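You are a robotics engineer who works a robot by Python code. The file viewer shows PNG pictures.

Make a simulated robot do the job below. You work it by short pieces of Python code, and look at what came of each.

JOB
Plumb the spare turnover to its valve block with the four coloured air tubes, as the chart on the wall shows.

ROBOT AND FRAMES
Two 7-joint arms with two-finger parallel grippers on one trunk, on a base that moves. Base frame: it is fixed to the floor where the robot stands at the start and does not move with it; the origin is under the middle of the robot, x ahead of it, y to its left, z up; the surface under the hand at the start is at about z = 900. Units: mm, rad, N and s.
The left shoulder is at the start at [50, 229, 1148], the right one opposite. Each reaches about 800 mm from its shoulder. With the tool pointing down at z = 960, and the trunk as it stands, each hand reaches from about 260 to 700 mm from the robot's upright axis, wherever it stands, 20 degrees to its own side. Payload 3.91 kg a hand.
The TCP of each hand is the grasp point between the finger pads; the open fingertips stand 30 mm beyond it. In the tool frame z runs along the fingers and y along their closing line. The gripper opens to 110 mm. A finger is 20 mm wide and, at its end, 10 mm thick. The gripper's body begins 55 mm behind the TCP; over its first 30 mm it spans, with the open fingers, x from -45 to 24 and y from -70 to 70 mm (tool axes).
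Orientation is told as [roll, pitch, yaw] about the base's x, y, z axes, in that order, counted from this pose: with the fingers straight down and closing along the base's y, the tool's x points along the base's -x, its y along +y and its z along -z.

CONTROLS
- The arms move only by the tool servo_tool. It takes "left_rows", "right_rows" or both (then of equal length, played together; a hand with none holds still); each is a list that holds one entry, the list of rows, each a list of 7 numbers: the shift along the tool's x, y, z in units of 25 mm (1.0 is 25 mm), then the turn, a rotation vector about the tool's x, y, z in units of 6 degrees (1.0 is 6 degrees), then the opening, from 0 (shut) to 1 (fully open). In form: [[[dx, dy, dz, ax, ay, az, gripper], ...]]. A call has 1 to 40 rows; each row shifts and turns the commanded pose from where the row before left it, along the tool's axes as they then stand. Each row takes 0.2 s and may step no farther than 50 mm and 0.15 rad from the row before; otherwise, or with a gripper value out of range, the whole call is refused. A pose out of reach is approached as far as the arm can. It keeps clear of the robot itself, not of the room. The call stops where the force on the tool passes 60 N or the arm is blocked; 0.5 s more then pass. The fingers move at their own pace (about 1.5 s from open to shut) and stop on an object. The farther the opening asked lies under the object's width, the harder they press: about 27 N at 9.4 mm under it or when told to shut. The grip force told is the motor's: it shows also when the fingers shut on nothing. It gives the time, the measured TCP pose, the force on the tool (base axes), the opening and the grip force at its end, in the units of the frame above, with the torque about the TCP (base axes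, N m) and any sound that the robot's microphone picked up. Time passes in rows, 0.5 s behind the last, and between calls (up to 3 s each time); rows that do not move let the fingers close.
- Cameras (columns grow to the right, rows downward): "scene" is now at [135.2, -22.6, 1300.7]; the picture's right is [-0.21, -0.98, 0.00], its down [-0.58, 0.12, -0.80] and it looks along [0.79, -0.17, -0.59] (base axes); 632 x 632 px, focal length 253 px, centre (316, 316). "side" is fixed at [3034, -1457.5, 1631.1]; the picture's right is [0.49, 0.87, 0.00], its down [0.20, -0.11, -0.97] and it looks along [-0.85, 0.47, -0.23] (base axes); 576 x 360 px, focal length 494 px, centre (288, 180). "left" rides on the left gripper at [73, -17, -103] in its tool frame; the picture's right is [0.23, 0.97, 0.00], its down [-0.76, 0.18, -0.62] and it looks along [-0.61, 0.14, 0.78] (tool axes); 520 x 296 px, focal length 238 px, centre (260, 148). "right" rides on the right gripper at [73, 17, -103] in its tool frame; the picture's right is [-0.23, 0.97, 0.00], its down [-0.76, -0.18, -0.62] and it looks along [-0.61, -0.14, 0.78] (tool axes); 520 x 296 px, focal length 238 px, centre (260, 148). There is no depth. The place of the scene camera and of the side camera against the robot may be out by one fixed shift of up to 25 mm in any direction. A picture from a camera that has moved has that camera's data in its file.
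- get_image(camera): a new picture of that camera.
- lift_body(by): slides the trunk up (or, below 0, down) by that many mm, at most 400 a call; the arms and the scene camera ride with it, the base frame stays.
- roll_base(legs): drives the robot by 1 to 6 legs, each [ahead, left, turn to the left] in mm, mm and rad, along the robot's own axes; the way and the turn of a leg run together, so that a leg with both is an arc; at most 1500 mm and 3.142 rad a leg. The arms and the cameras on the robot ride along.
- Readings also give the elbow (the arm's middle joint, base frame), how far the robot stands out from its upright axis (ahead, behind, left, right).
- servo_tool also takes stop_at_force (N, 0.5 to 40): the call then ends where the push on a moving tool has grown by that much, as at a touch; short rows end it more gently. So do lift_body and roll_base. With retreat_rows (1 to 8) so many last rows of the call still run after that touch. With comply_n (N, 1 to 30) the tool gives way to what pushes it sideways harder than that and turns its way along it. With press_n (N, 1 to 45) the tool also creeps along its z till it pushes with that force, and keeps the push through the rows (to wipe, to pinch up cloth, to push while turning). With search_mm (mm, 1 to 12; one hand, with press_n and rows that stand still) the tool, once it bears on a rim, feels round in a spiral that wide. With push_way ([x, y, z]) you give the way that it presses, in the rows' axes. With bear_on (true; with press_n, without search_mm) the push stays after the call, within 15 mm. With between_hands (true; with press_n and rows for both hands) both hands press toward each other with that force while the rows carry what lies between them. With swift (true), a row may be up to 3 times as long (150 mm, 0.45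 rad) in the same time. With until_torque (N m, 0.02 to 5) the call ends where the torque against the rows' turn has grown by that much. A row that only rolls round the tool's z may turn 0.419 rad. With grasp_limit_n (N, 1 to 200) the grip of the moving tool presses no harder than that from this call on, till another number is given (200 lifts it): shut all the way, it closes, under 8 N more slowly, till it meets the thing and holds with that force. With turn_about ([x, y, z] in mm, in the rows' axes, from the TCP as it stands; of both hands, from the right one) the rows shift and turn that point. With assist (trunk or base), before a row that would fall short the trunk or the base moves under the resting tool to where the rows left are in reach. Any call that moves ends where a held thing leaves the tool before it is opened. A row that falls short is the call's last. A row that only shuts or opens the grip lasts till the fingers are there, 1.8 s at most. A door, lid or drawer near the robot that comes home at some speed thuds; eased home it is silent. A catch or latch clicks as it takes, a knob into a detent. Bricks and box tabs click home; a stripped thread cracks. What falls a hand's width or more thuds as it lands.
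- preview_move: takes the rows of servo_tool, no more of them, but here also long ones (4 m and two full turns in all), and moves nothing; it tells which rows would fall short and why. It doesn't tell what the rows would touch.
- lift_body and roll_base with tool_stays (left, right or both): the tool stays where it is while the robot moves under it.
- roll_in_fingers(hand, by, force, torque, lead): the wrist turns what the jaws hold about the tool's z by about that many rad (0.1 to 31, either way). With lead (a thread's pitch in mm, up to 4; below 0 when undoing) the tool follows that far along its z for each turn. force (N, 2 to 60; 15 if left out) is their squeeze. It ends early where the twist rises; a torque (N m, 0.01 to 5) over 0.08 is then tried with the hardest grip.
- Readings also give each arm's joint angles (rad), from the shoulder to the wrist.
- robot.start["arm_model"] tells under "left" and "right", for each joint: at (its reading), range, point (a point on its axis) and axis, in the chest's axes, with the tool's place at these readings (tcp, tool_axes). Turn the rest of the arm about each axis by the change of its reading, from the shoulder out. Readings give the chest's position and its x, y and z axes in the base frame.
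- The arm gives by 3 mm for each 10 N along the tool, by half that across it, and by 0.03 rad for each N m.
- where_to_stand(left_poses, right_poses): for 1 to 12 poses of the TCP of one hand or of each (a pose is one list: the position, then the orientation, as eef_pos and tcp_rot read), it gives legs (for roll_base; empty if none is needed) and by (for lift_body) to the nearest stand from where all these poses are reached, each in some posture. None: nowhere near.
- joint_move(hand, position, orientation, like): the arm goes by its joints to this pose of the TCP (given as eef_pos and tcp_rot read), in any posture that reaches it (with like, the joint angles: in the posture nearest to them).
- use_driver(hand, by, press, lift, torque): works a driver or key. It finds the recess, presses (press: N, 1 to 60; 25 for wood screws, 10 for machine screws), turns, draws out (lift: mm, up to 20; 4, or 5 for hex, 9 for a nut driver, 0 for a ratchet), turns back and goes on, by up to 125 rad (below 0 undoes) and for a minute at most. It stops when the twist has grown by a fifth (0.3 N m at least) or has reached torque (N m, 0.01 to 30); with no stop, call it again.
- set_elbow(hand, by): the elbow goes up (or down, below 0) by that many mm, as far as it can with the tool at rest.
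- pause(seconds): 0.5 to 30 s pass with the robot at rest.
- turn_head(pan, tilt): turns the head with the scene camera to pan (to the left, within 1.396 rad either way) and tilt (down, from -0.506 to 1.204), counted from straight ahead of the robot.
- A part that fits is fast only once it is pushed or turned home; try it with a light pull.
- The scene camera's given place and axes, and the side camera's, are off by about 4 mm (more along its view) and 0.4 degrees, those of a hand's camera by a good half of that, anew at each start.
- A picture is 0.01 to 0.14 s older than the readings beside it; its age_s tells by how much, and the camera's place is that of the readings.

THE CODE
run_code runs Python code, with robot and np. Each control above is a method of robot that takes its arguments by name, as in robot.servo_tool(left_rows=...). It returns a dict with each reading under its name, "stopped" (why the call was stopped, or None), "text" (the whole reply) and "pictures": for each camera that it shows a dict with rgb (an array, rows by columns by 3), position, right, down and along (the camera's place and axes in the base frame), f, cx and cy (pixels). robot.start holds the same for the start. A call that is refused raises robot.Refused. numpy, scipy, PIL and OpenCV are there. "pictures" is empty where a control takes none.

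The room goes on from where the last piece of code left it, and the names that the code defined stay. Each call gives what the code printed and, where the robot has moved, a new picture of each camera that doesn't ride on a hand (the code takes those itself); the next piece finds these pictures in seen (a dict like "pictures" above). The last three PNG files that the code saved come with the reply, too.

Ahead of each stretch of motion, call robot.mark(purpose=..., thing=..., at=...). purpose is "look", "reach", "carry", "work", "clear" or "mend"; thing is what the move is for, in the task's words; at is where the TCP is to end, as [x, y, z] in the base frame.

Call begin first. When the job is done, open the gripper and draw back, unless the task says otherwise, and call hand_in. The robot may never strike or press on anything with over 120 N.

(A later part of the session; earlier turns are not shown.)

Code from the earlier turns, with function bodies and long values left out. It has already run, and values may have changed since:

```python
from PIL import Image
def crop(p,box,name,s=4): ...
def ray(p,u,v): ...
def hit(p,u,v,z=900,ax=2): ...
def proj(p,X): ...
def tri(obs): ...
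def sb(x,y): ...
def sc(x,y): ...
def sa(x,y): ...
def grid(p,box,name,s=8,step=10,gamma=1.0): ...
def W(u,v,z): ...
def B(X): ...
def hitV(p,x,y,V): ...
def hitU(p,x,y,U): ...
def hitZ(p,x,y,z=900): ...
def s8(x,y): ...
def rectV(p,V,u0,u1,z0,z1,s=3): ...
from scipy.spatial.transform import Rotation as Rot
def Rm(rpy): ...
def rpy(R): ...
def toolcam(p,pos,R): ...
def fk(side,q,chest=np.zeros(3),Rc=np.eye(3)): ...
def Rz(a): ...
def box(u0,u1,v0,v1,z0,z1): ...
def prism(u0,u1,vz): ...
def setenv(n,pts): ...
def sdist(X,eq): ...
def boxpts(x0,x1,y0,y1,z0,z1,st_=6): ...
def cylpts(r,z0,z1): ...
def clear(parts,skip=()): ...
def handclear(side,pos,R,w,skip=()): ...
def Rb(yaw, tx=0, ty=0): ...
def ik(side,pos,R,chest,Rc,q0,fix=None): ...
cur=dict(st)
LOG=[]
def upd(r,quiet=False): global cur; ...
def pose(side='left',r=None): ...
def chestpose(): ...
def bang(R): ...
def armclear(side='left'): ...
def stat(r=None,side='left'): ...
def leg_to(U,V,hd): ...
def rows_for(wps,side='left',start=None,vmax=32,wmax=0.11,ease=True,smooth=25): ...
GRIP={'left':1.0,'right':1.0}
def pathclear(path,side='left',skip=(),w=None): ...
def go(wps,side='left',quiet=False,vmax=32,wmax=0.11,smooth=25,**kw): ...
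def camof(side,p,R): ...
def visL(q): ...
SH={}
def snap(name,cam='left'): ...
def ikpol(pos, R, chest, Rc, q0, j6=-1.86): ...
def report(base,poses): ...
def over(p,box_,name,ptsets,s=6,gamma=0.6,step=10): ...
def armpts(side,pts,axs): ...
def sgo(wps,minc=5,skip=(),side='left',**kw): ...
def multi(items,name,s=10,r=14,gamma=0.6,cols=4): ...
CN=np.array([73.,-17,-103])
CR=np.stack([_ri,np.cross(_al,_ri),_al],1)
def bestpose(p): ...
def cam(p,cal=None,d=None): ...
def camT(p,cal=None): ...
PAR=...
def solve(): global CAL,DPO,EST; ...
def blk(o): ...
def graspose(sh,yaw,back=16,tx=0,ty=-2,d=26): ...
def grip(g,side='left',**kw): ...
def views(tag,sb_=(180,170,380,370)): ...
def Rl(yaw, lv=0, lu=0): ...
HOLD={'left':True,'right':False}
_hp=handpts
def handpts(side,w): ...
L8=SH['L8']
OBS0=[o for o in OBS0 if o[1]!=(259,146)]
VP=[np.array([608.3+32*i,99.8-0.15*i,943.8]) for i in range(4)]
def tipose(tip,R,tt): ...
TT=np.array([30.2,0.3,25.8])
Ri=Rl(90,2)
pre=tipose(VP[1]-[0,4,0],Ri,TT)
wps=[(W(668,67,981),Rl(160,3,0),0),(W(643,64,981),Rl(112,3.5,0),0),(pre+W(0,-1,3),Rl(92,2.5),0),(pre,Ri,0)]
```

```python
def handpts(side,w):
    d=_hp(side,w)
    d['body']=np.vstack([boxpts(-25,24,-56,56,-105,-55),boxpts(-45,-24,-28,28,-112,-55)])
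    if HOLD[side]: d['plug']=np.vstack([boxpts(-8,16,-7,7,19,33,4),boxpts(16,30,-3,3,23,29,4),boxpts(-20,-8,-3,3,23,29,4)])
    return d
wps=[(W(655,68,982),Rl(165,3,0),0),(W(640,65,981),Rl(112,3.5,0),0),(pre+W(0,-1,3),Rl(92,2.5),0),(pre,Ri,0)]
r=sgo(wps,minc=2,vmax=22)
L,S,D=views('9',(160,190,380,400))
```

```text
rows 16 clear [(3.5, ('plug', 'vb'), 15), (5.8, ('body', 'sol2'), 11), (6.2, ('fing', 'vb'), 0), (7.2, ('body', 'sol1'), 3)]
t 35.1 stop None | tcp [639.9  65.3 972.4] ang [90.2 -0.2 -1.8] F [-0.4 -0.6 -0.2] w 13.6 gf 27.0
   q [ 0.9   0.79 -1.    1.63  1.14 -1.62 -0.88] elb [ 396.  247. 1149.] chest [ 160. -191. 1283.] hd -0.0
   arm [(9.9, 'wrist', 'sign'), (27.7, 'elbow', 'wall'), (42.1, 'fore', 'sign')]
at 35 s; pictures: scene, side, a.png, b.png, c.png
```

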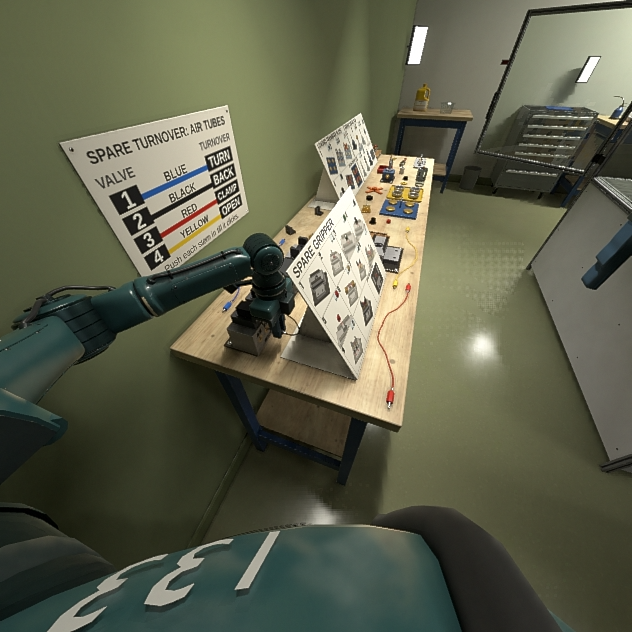

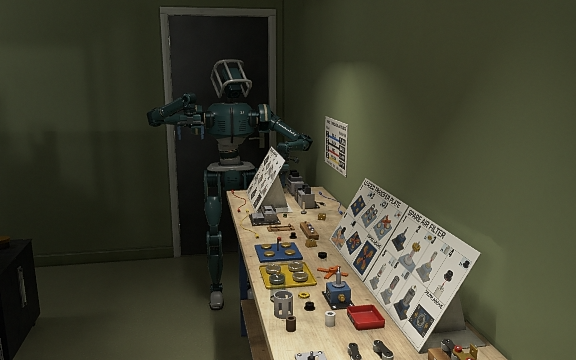

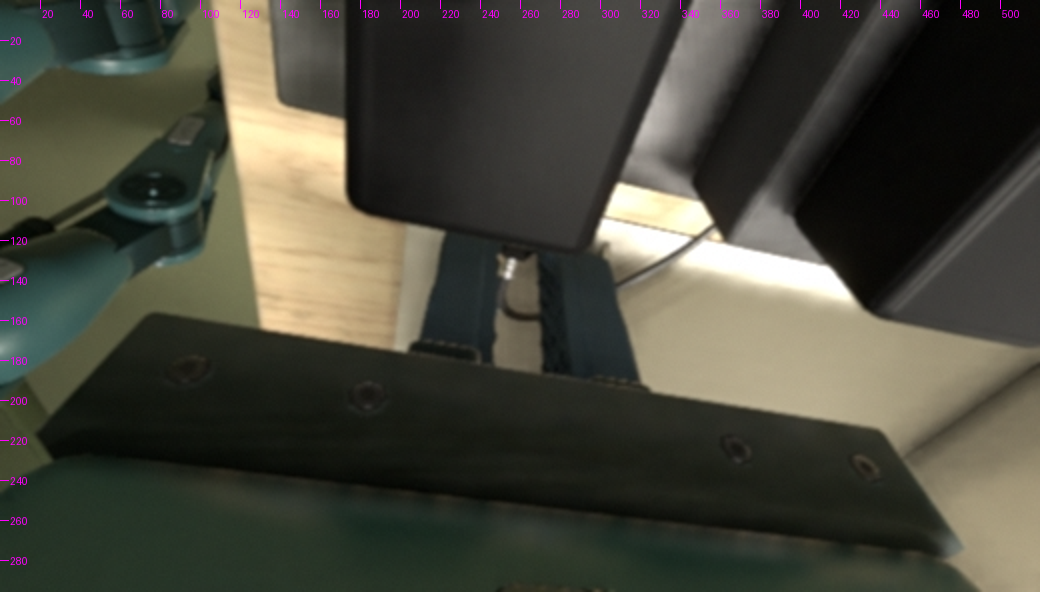

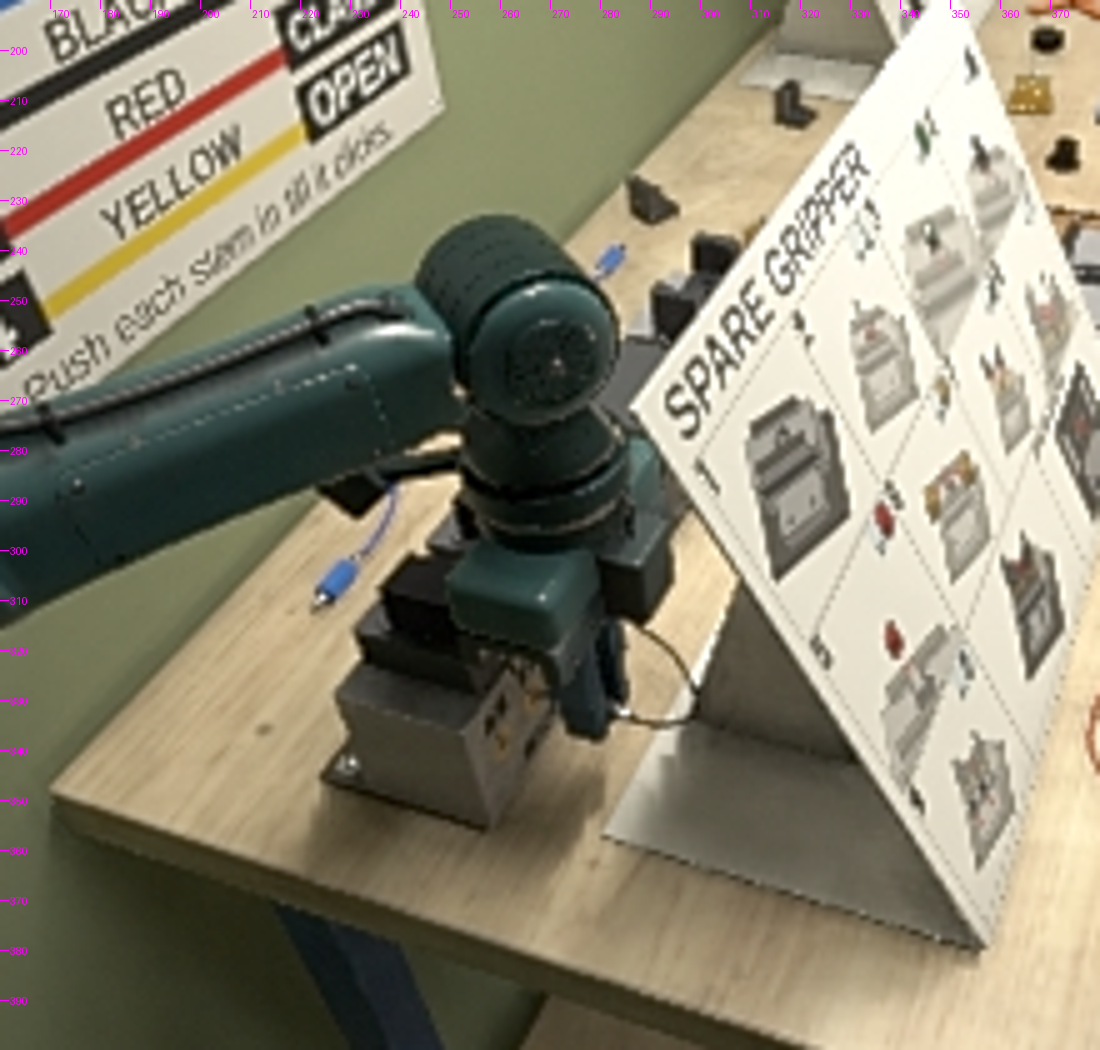

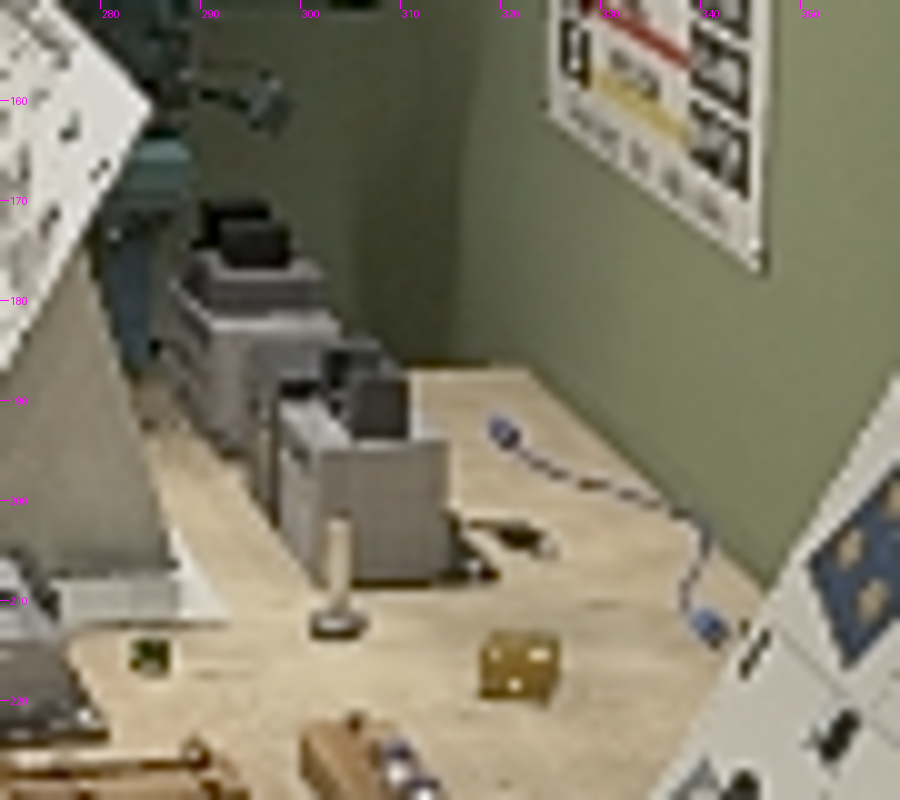

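```python
def fused(show=False):
    p=snap('_');t1,R1=p['tcp'],p['R']
    Rc_=np.stack([p['right'],p['down'],p['along']],1)@CR.T
    c,Rc=chestpose();t3,R3,_,_=fk('left',cur['left_joint angles'],c,Rc)
    R=Rot.from_matrix([Rc_,R1]).mean().as_matrix();t2=p['position']-R@CN
    if show: print('read',B(t1),'cam',B(t2),'fk',B(t3))
    return 0.45*t1+0.3*t2+0.25*t3,R
for l in LOG[-40:]:
    if 'left_joint angles' in l and 'chest position' in l:
        t3=fk('left',l['left_joint angles'],np.array(l['chest position']),np.array(l['chest axes']).T)[0]
        d=B(t3-np.array(l['left_eef_pos']))
        if 'last' not in dir() or not np.allclose(d,last): print(l['clock'],d)
        last=d
t,R=fused(True);print(B(t),bang(R),'tip',B(t+R@TT))
```

```text
2.2 [-0.49  0.17 -1.21]
4.4 [ 0.29  0.13 -0.02]
5.7 [ 0.39  0.21 -0.13]
8.4 [ 0.58  0.27 -0.06]
10.7 [-1.72  0.84 -1.12]
12.7 [-0.83  0.41  0.49]
15.1 [-0.26  0.28 -1.34]
16.5 [-0.61  1.46  1.01]
18.1 [ 0.62  0.41 -0.36]
18.7 [ 0.28  0.6  -0.29]
23.2 [0.42 0.03 1.3 ]
27.0 [ 0.47 -0.89  0.42]
28.5 [-0.11  0.74  1.6 ]
31.6 [ 0.61 -1.29 -0.06]
35.1 [ 1.96 -0.56  0.09]
read [639.85  65.31 972.4 ] cam [641.25  67.05 971.65] fk [641.81  64.75 972.49]
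[640.76  65.69 972.2 ] [90.14 -0.28 -1.82] tip [641.12  95.06 945.46]
at 35 s; pictures: none, as the robot has not moved
```

```python
def step(dlist,g=None,side='left',R=None,**kw):
    # pure shifts in bench axes
    R=pose(side)[1] if R is None else R
    g=GRIP[side] if g is None else g
    rows=[[*map(float,(R.T@W(*d))/25),0,0,0,float(g)] for d in dlist]
    r=robot.servo_tool(**{side+'_rows':[rows]},**kw);upd(r);GRIP[side]=g
    snd=[l for l in r['text'].split('\n') if 'sound' in l.lower() or 'click' in l.lower() or 'thud' in l.lower()]
    if snd: print('   SOUND',snd)
    return r
robot.mark(purpose='work',thing='black air tube into valve port 2',at=list(map(float,W(640,84,970.6))))
r=step([(-0.7,1.5,-1.6)]+[(0,2,0)]*9,stop_at_force=6)
t,R=fused(True);print('tip',B(t+R@TT));print(r['text'])
```

```text
t 37.5 stop stopped in row 9 (left hand): the force on the tool changed by as much as was asked; the commanded pose now lies on the row's line, as far along as the tool got | tcp [639.8  76.7 969.3] ang [90.1 -0.4 -1.9] F [ 0.3 -0.5 -1.5] w 13.6 gf 27.0
   q [ 0.89  0.82 -0.99  1.62  1.15 -1.61 -0.91] elb [ 387.  253. 1149.] chest [ 160. -191. 1283.] hd -0.0
read [639.78  76.66 969.3 ] cam [641.23  77.14 969.74] fk [640.46  77.04 969.4 ]
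tip [640.77 106.25 942.69]
clock: 37.5
left_eef_pos: [631.5, -128.1, 969.3]
left_tcp_rot: [0.007, -0.033, -1.888]
left_wrist_force: [0.1, -0.6, -1.5]
left_torque: [-0.04, -0.02, -0.04]
left_grip_width: 13.6
left_finger_force: 27.0
left_joint angles: [0.887, 0.817, -0.993, 1.623, 1.148, -1.606, -0.906]
left_elbow: [447.3, 119.0, 1149.2]
right_eef_pos: [454.3, -613.4, 1254.0]
right_tcp_rot: [0.001, 0.0, -0.321]
right_wrist_force: [0.0, 0.1, -0.3]
right_torque: [-0.04, -0.04, 0.01]
right_grip_width: 110.0
right_finger_force: 0.1
right_joint angles: [1.724, 0.831, -1.271, 1.644, -1.424, 1.972, -2.279]
right_elbow: [209.4, -736.6, 1324.6]
left joints allow a turn about the tool's z of: [2.094, -4.189]
trunk travel left (down, up): [-504.0, -1.0]
robot x, y, heading: [94.7, -226.2, -0.319]
stands out: [536.0, 295.0, 517.0, 515.0]
chest position: [92.0, -231.4, 1283.2]
chest axes: [[0.9493, -0.3144, -0.0002], [0.3144, 0.9493, 0.0001], [0.0002, -0.0001, 1.0]]
head pan, tilt: [0.353, 0.801]
stopped in row 9 (left hand): the force on the tool changed by as much as was asked; the commanded pose now lies on the row's line, as far along as the tool got
at 38 s; pictures: scene, side
```

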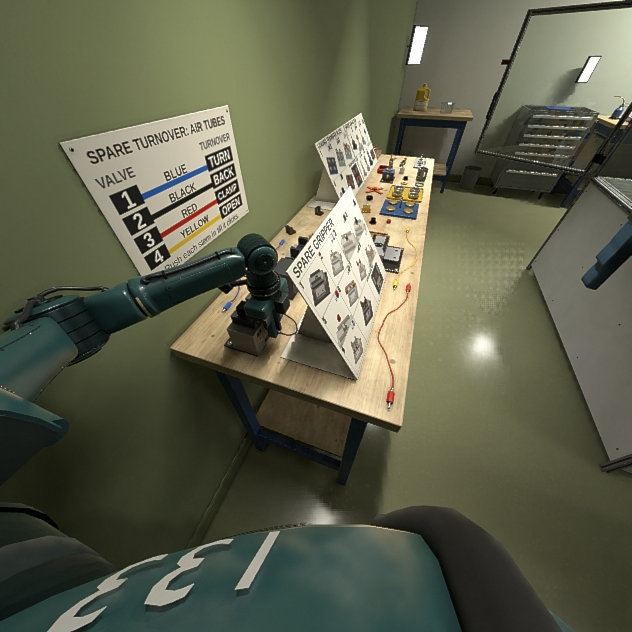

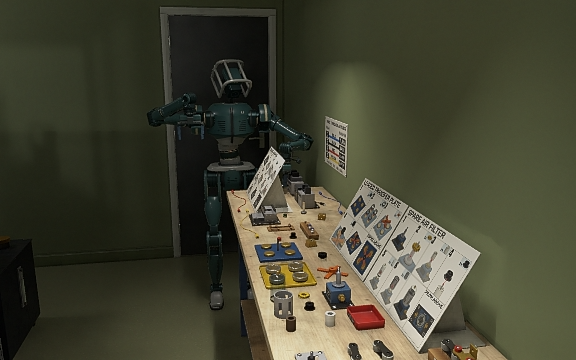

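```python
r=step([(0,1.5,0)]*9,stop_at_force=22)
t,R=fused(True);print('tip',B(t+R@TT));print(r['text'][-420:])
```

```text
t 39.6 stop None | tcp [640.4  83.1 970.5] ang [89.8 -0.5 -2.9] F [  1.6 -13.2  -0.6] w 13.6 gf 26.9
   q [ 0.88  0.84 -0.98  1.62  1.17 -1.59 -0.94] elb [ 384.  259. 1152.] chest [ 160. -191. 1284.] hd -0.1
read [640.4   83.08 970.5 ] cam [640.83  83.37 970.69] fk [640.05  84.   970.4 ]
tip [641.07 112.25 943.24]
, 1.972, -2.279]
right_elbow: [209.3, -740.7, 1323.0]
left joints allow a turn about the tool's z of: [2.094, -4.189]
trunk travel left (down, up): [-504.0, -1.0]
robot x, y, heading: [94.7, -226.3, -0.32]
stands out: [536.0, 295.0, 520.0, 516.0]
chest position: [91.8, -231.4, 1283.7]
chest axes: [[0.9491, -0.3149, -0.0003], [0.3149, 0.9491, 0.0014], [-0.0002, -0.0014, 1.0]]
head pan, tilt: [0.353, 0.801]
heard: snap
at 40 s; pictures: scene, side
```

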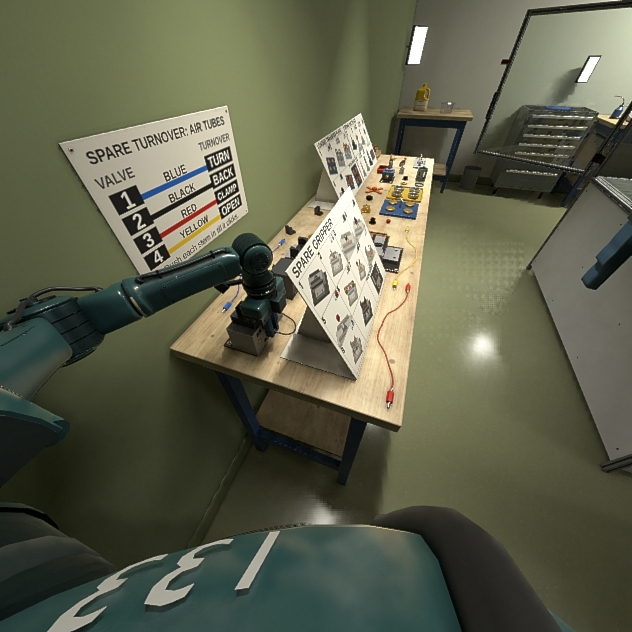

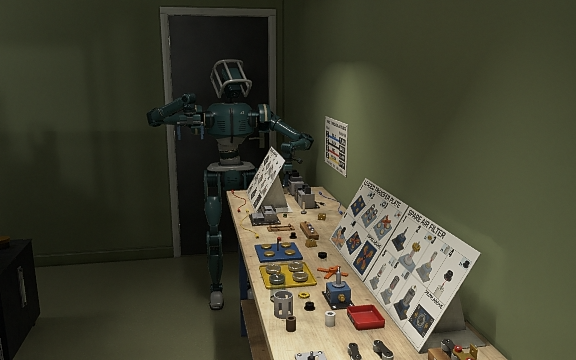

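```python
def step(dlist,g=None,side='left',R=None,**kw):
    R=pose(side)[1] if R is None else R
    g=GRIP[side] if g is None else g
    rows=[[*map(float,(R.T@W(*d))/25),0,0,0,float(g)] for d in dlist]
    r=robot.servo_tool(**{side+'_rows':[rows]},**kw);upd(r);GRIP[side]=g
    snd=[l for l in r['text'].split('\n') if 'heard' in l.lower()]
    if snd: print('   SOUND',snd)
    return r
r=step([(0,-3,0)]*3+[(0,-1,0),(0,0,0),(0,0,0)])
t,R=fused(True);print('tip',B(t+R@TT))
```

```text
t 40.9 stop None | tcp [641.1  81.7 969.9] ang [90.2 -0.4 -1.6] F [1.6 2.1 0.3] w 13.6 gf 26.9
   q [ 0.88  0.83 -0.99  1.62  1.15 -1.6  -0.92] elb [ 389.  255. 1149.] chest [ 159. -188. 1283.] hd -0.0
read [641.06  81.72 969.9 ] cam [640.15  83.66 970.46] fk [639.44  83.82 969.18]
tip [640.78 112.28 943.24]
at 41 s; pictures: scene, side
```

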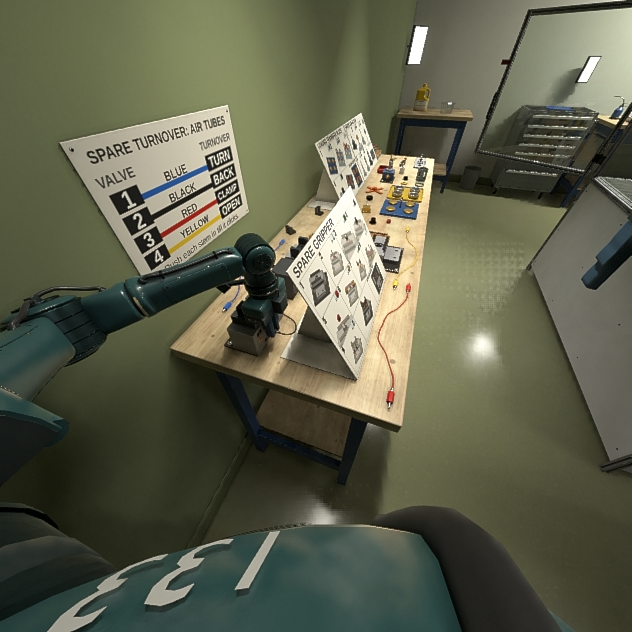

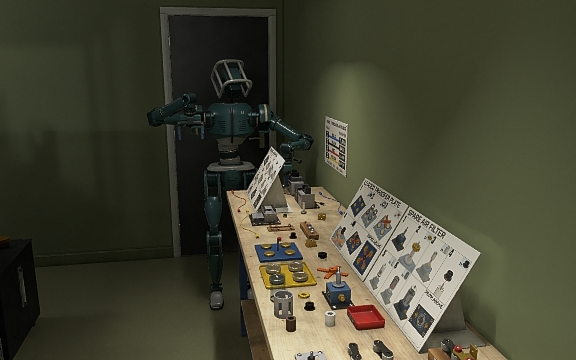

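```python
r=step([(0,-2,0),(0,-2,0),(0,0,0),(0,0,0)])
t,R=fused();print('tip',B(t+R@TT))
if B(t+R@TT)[1]>110.5:
    robot.mark(purpose='clear',thing='black air tube',at=list(map(float,W(690,72,1015))))
    r=step([(0,3,0),(0,3,0)],g=0)
    r=grip(24/110);HOLD['left']=False
    wps=[(W(640,78,1008),Rl(92,2),24/110),(W(648,73,1015),Rl(130,2),0.15),(W(680,72,1015),Rl(186,2),0.06)]
    r=sgo(wps,minc=2,vmax=26)
    L,S,D=views('10',(160,190,380,400))
```

```text
t 41.8 stop None | tcp [641.2  81.4 969.7] ang [90.4 -0.6 -1.1] F [2.4 8.5 0.3] w 13.6 gf 26.7
   q [ 0.89  0.82 -0.99  1.62  1.14 -1.61 -0.91] elb [ 392.  256. 1152.] chest [ 160. -189. 1284.] hd -0.0
tip [640.94 111.73 943.53]
t 42.5 stop None | tcp [641.1  81.7 969.9] ang [90.1 -0.4 -1.8] F [ 1.   1.3 -0.2] w 13.6 gf 26.9
   q [ 0.88  0.83 -0.99  1.62  1.15 -1.6  -0.92] elb [ 389.  255. 1151.] chest [ 161. -191. 1283.] hd -0.1
t 43.1 stop None | tcp [637.1  83.1 969.5] ang [90.1 -0.4 -1.8] F [ 0.3 -0.4  0. ] w 23.5 gf 0.1
   q [ 0.88  0.83 -0.99  1.63  1.15 -1.6  -0.92] elb [ 389.  255. 1151.] chest [ 161. -190. 1283.] hd -0.0
rows 18 clear [(6.8, ('fing', 'vb'), 0), (6.9, ('body', 'sol1'), 0), (7.2, ('body', 'sol2'), 0), (8.7, ('fing', 'valve2'), 5)]
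t 47.2 stop None | tcp [ 681.9   71.9 1014.6] ang [185.9   2.3   0.3] F [ 1.4 -0.3  1. ] w 7.7 gf 0.1
   q [ 0.93  0.65 -0.8   1.46  1.06 -1.8   0.65] elb [ 423.  216. 1144.] chest [ 160. -190. 1286.] hd -0.0
   arm [(27.3, 'wrist', 'sign'), (41.7, 'fore', 'sign'), (55.4, 'elbow', 'wall')]
at 47 s; pictures: scene, side, a.png, b.png, c.png
```

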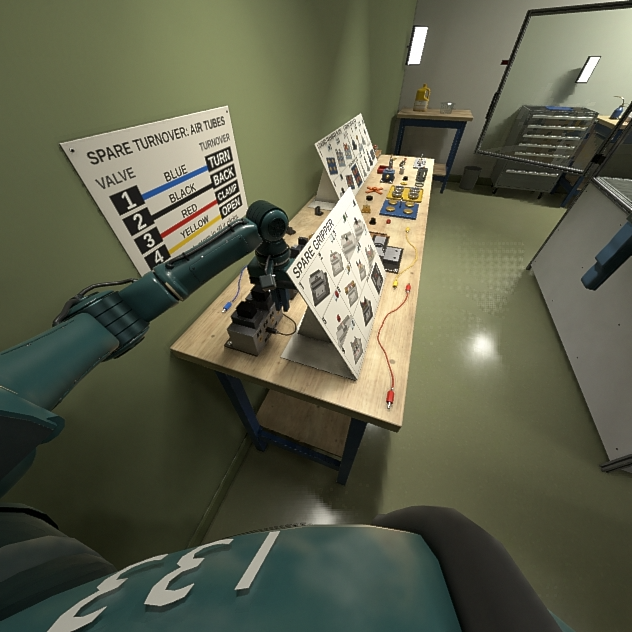

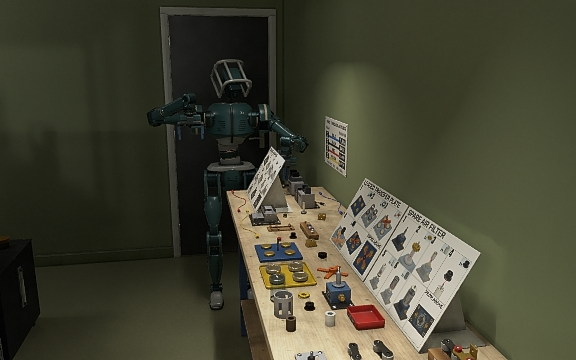

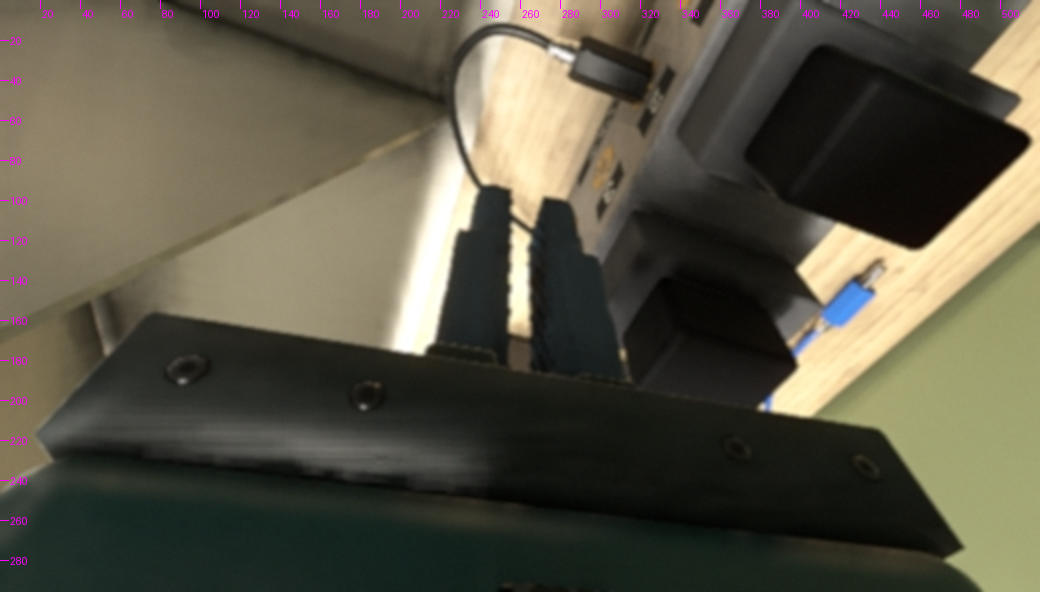

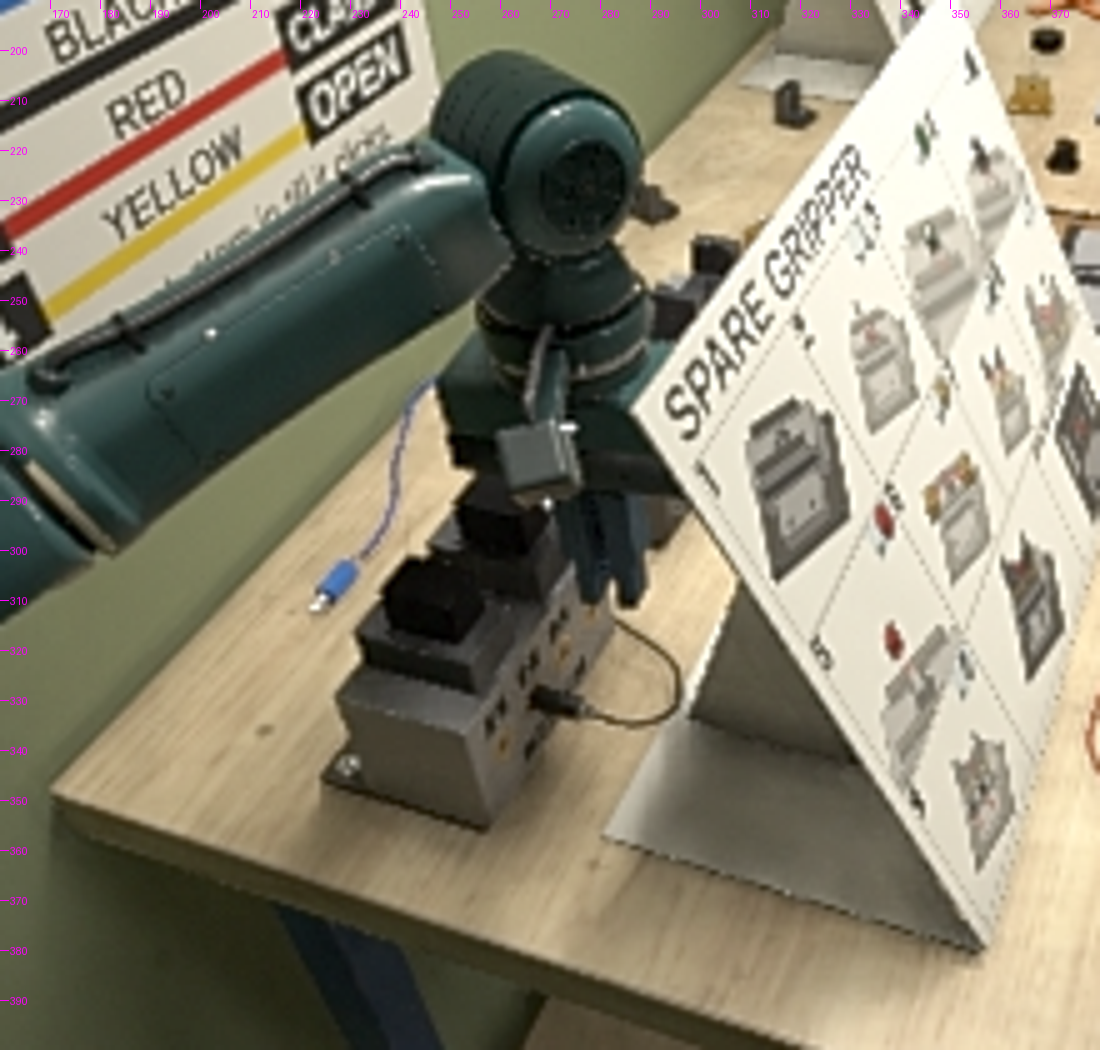

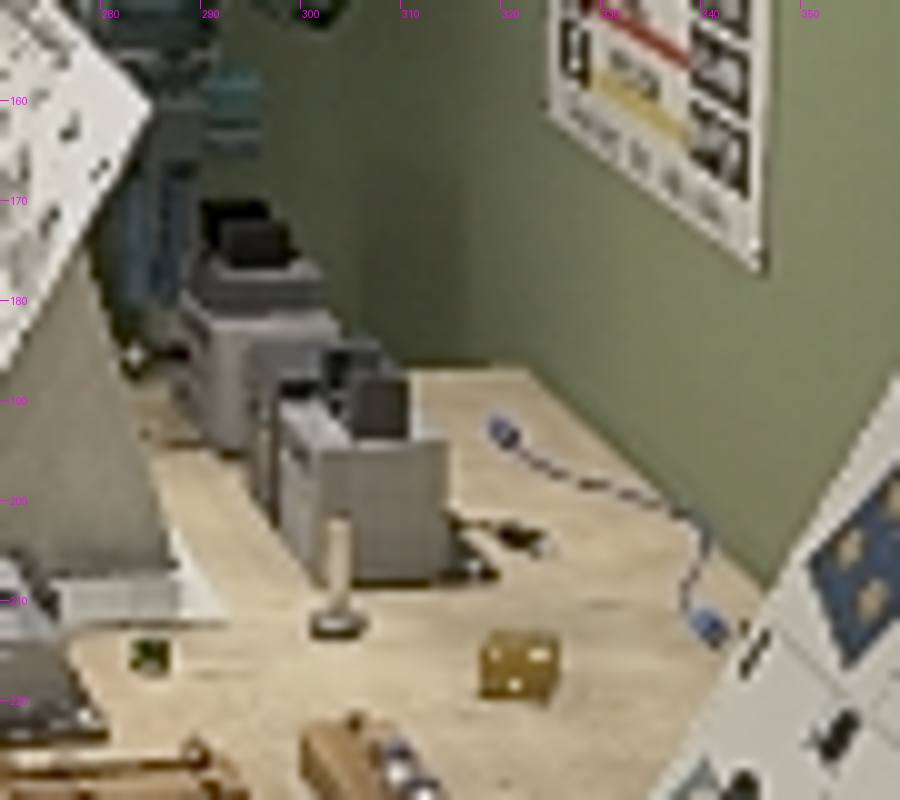

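```python
def go(wps,side='left',quiet=False,vmax=32,wmax=0.11,smooth=25,**kw):
    t,R=fused() if side=='left' else pose(side)
    rows,path=rows_for(wps,side,start=(t,R,GRIP[side]),vmax=vmax,wmax=wmax,smooth=smooth)
    for i in range(0,len(rows),40):
        r=robot.servo_tool(**{side+'_rows':[rows[i:i+40]]},**kw);upd(r,True)
        snd=[l for l in r['text'].split('\n') if 'heard' in l.lower()]
        if snd: print('   SOUND',snd)
        if r['stopped']: break
    GRIP[side]=wps[-1][2]
    if not quiet: stat(r,side)
    return r
robot.mark(purpose='look',thing='turnover ports',at=list(map(float,W(872,76,980))))
r=upd(robot.roll_base(legs=[leg_to(330,-184,0)]));print(armclear(),cur['stands out'])
wps=[(W(862,76,990),Rl(205,1),0.04),(W(872,76,980),Rl(224,0.5),0.04)]
r=sgo(wps,minc=4,vmax=20)
L,S,D=views('11',(100,220,380,480))
Image.fromarray(rectV(cam(L),99.5,780,1000,890,1010,5)).save('c.png')
```

```text
t 53.0 stop stopped in leg 1: the robot was blocked (the scanner: something stands in the base's way); the commanded pose is now the measured one | tcp [ 801.1   76.9 1015.7] ang [185.8   2.3   0.3] F [-0.2 -0.3 -0.4] w 7.7 gf 0.1
   q [ 0.93  0.65 -0.8   1.46  1.06 -1.8   0.65] elb [ 542.  219. 1145.] chest [ 278. -186. 1285.] hd -0.0
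([(28.7, 'wrist', 'sign'), (44.4, 'fore', 'sign'), (46.2, 'elbow', 'chart')], np.float64(1.447746857810547)) [570.0, 295.0, 480.0, 515.0]
rows 8 clear [(-1.7, ('fing', 'tu'), 3), (12.0, ('fing', 'tu2'), 7), (13.3, ('cam', 'sign'), 7), (18.5, ('body', 'jaws'), 7)]
Traceback (most recent call last):
  File "code38", line 16, in <module>
    r=sgo(wps,minc=4,vmax=20)
  File "code15", line 5, in sgo
    if pc[0][0]<minc: raise RuntimeError('too close')
                      ^^^^^^^^^^^^^^^^^^^^^^^^^^^^^^^
RuntimeError: too close
at 53 s; pictures: scene, side
```

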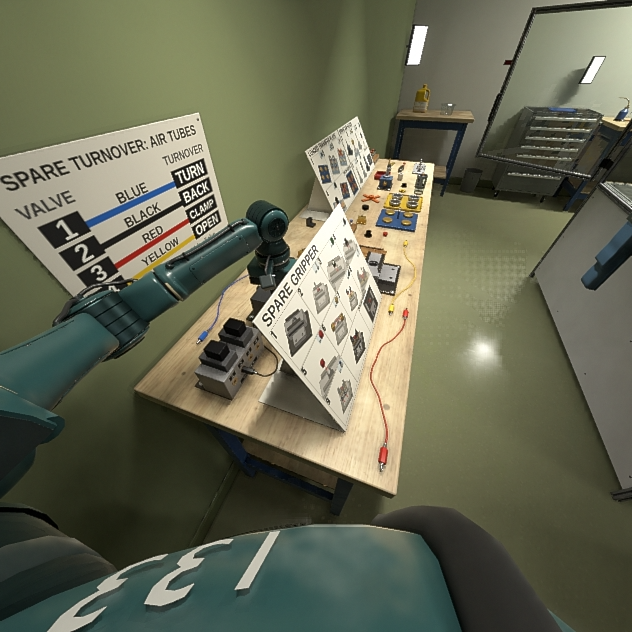

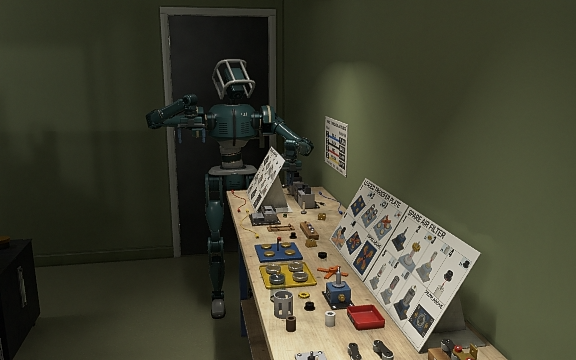

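```python
r=upd(robot.roll_base(legs=[leg_to(266,-138,-22)],tool_stays='left'));print(armclear())
wps=[(W(830,71,1005),Rl(195,1.5),0.03),(W(862,70,990),Rl(208,1.5),0.03),(W(872,71,980),Rl(222,1),0.03)]
r=sgo(wps,minc=4,vmax=20)
L,S,D=views('11',(0,220,280,480))
Image.fromarray(rectV(cam(L),99.5,780,1000,890,1010,5)).save('c.png')
```

```text
t 58.6 stop stopped in leg 1: the robot was blocked (the scanner: something stands in an arm's way); the commanded pose is now the measured one | tcp [ 801.8   74.2 1016.2] ang [185.8   2.3   0.3] F [-0.3  0.1  1. ] w 7.7 gf 0.0
   q [ 0.64  1.04 -0.59  1.73  1.2  -1.72  0.85] elb [ 574.  270. 1162.] chest [ 268. -148. 1285.] hd -17.7
([(-1.1, 'elbow', 'chart'), (3.9, 'elbow', 'wall'), (23.8, 'upper', 'chart')], np.float64(0.5435952047828697))
rows 8 clear [(4.1, ('fing', 'tu'), 3), (10.8, ('cam', 'sign'), 7), (13.8, ('fing', 'tu2'), 7), (18.1, ('body', 'jaws'), 7)]
t 60.7 stop None | tcp [871.7  71.8 981.7] ang [222.1   1.    0.6] F [-0.3 -0.5  0.2] w 3.8 gf 0.0
   q [ 0.76  0.82 -0.6   1.35  1.01 -1.71  1.27] elb [ 607.  217. 1137.] chest [ 268. -148. 1285.] hd -17.7
   arm [(13.6, 'wrist', 'sign'), (38.5, 'fore', 'sign'), (52.8, 'elbow', 'chart')]
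at 61 s; pictures: scene, side, a.png, b.png, c.png
```

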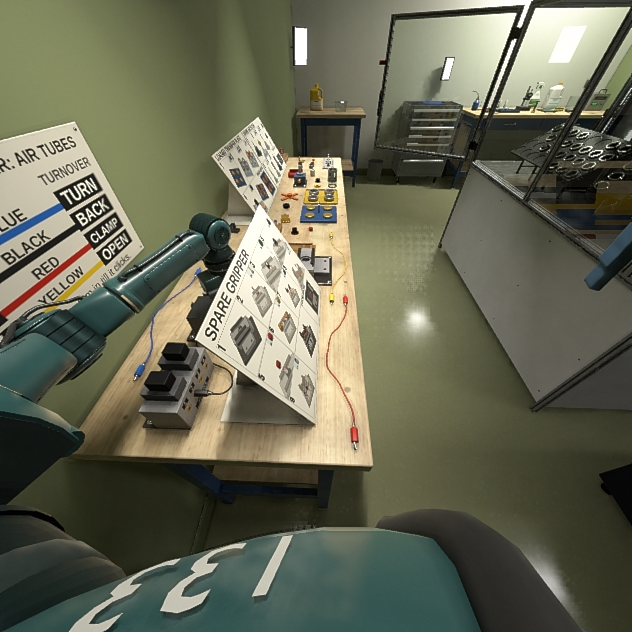

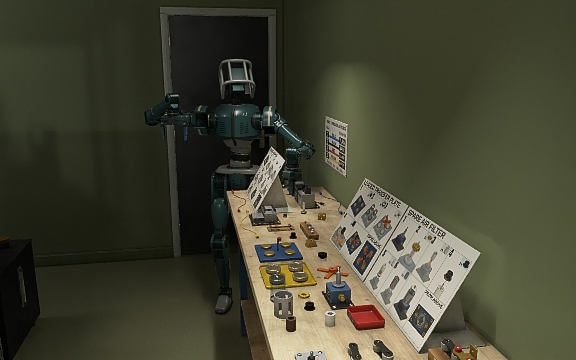

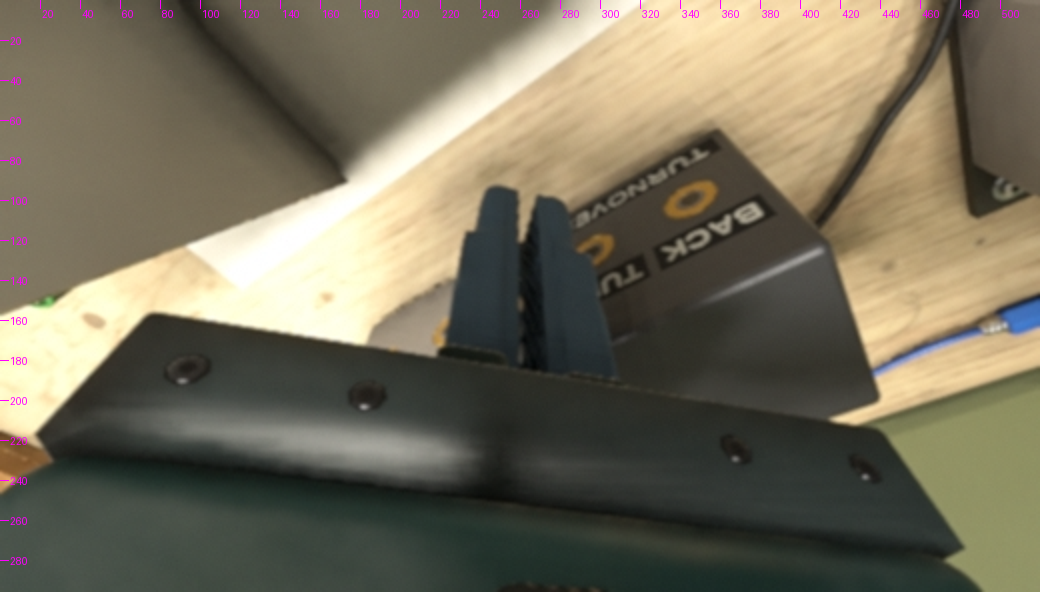

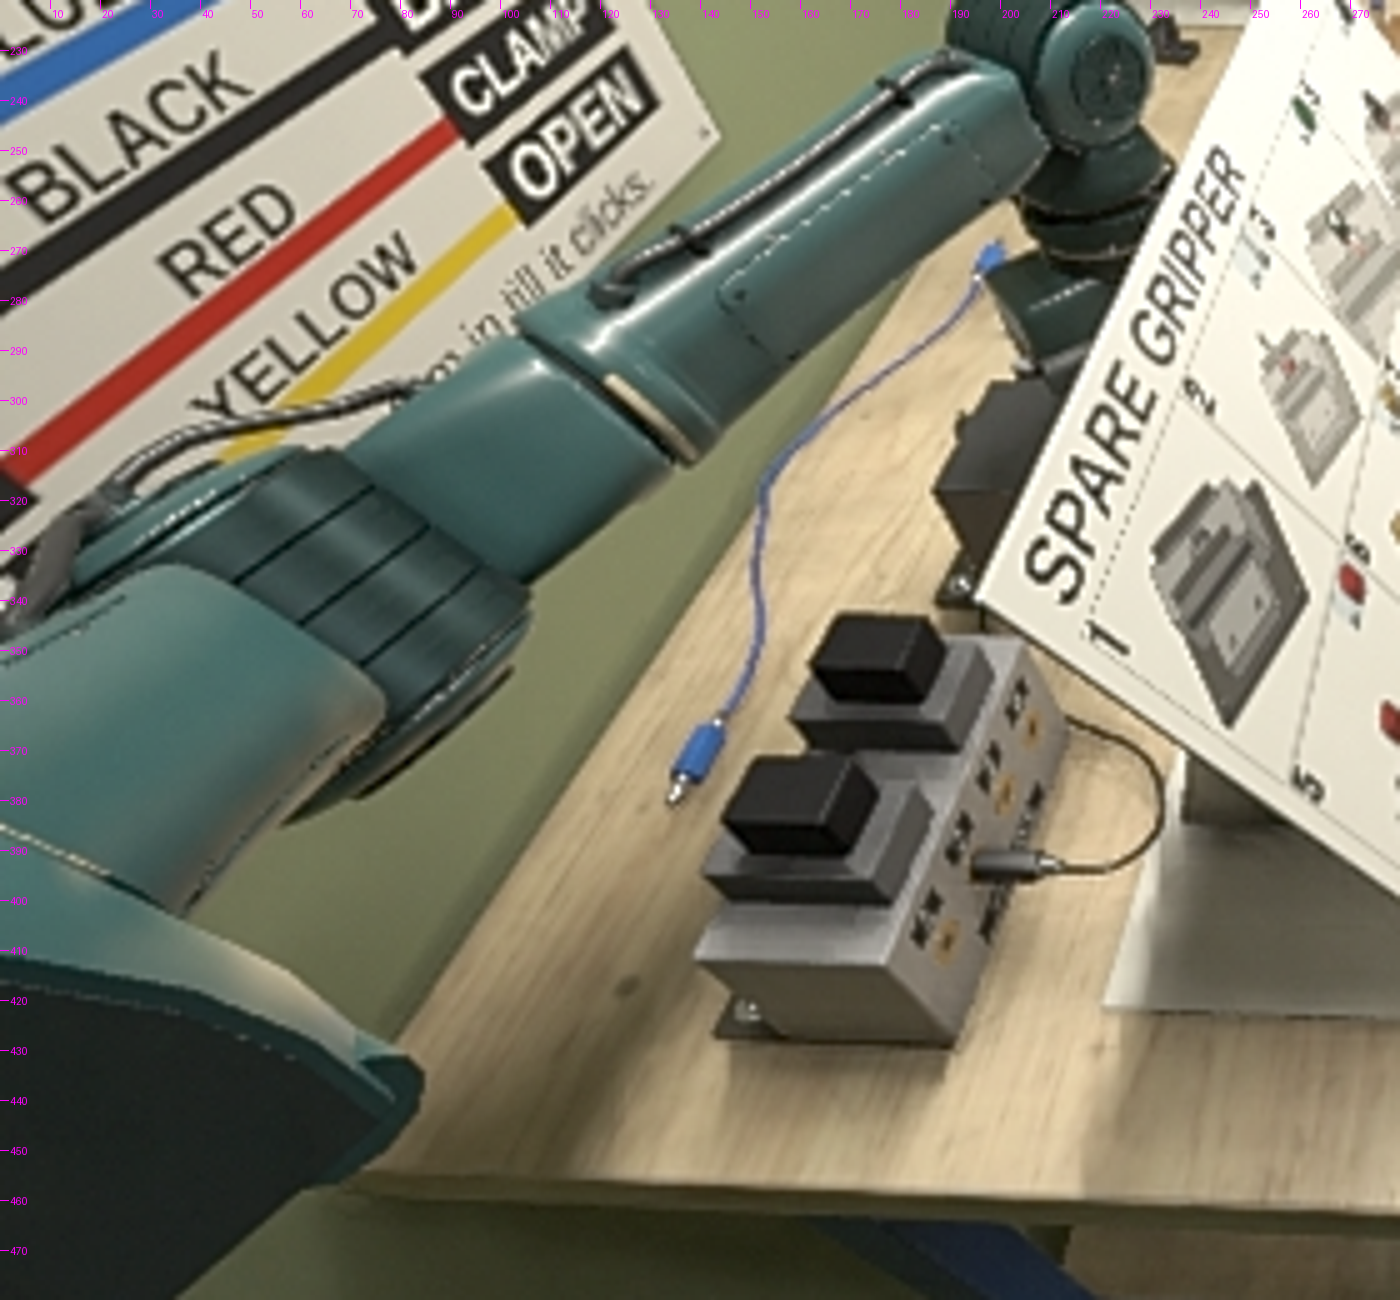

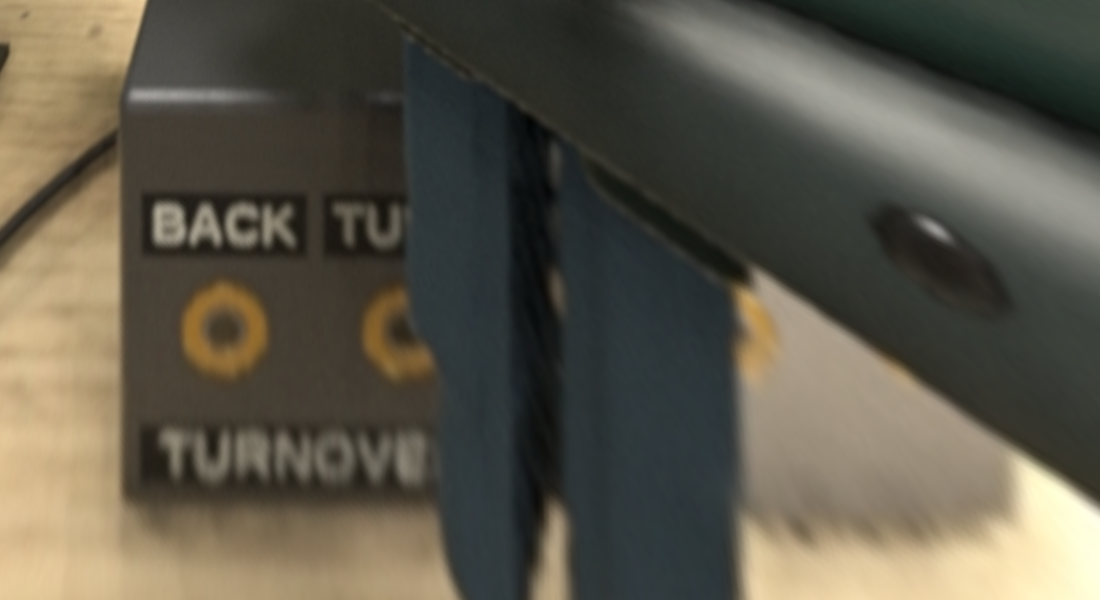

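```python
robot.mark(purpose='look',thing='turnover ports',at=list(map(float,W(958,73,992))))
wps=[(W(915,72,986),Rl(214,1,-1),0.03),(W(958,73,992),Rl(212,1.5,-3),0.03)]
report((268,-148,-17.7),[(str(i),w[0],w[1]) for i,w in enumerate(wps)])
r=sgo(wps,minc=4,vmax=24)
L12=snap('L12');grid(L12,(0,0,520,296),'a.png',2,step=20)
Image.fromarray(rectV(cam(L12),99.5,780,1000,890,1010,5)).save('c.png')
```

```text
BASE (268, -148, -17.7)
  0 [ 0.85  0.67 -0.5   1.12  0.84 -1.74  0.98] (np.float64(0.0), [630.0, 172.0, 1131.0], [(15.3, 'wrist', 'sign'), (33.3, 'fore', 'sign')]) | wider ([639.0, 201.0, 1177.0], [(15.0, 'wrist', 'sign'), (35.2, 'fore', 'sign')])
  1 [ 0.99  0.58 -0.5   0.85  0.75 -1.66  0.81] (np.float64(0.0), [655.0, 139.0, 1153.0], [(19.1, 'wrist', 'sign'), (31.3, 'fore', 'sign')]) | wider ([660.0, 164.0, 1187.0], [(17.3, 'wrist', 'sign'), (33.2, 'fore', 'sign')])
rows 5 clear [(3.0, ('fing', 'tu2'), 1), (3.3, ('fing', 'tu'), 0), (11.8, ('cam', 'sign'), 0), (13.1, ('body', 'g2'), 2)]
Traceback (most recent call last):
  File "code40", line 5, in <module>
    r=sgo(wps,minc=4,vmax=24)
  File "code15", line 5, in sgo
    if pc[0][0]<minc: raise RuntimeError('too close')
                      ^^^^^^^^^^^^^^^^^^^^^^^^^^^^^^^
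RuntimeError: too close
at 61 s; pictures: none, as the robot has not moved
```

```python
wps=[(W(910,69,987),Rl(216,1.5,-1),0.03),(W(958,70,992),Rl(213,2,-3),0.03)]
r=sgo(wps,minc=3,vmax=24)
L12=snap('L12');grid(L12,(0,0,520,296),'a.png',2,step=20)
Image.fromarray(rectV(cam(L12),99.5,780,1000,890,1010,5)).save('c.png')
```

```text
rows 5 clear [(4.0, ('fing', 'tu'), 0), (5.4, ('fing', 'tu2'), 1), (10.9, ('cam', 'sign'), 0), (11.5, ('body', 'g2'), 2)]
t 62.7 stop None | tcp [957.9  68.3 990.2] ang [213.    2.9  -1.3] F [ 0.3 -0.2 -0.9] w 3.8 gf 0.0
   q [ 1.05  0.62 -0.69  0.83  0.91 -1.6   0.87] elb [ 659.  144. 1168.] chest [ 268. -148. 1285.] hd -17.7
   arm [(15.3, 'wrist', 'sign'), (29.3, 'fore', 'sign'), (54.0, 'upper', 'sign')]
at 63 s; pictures: scene, side, a.png, c.png
```

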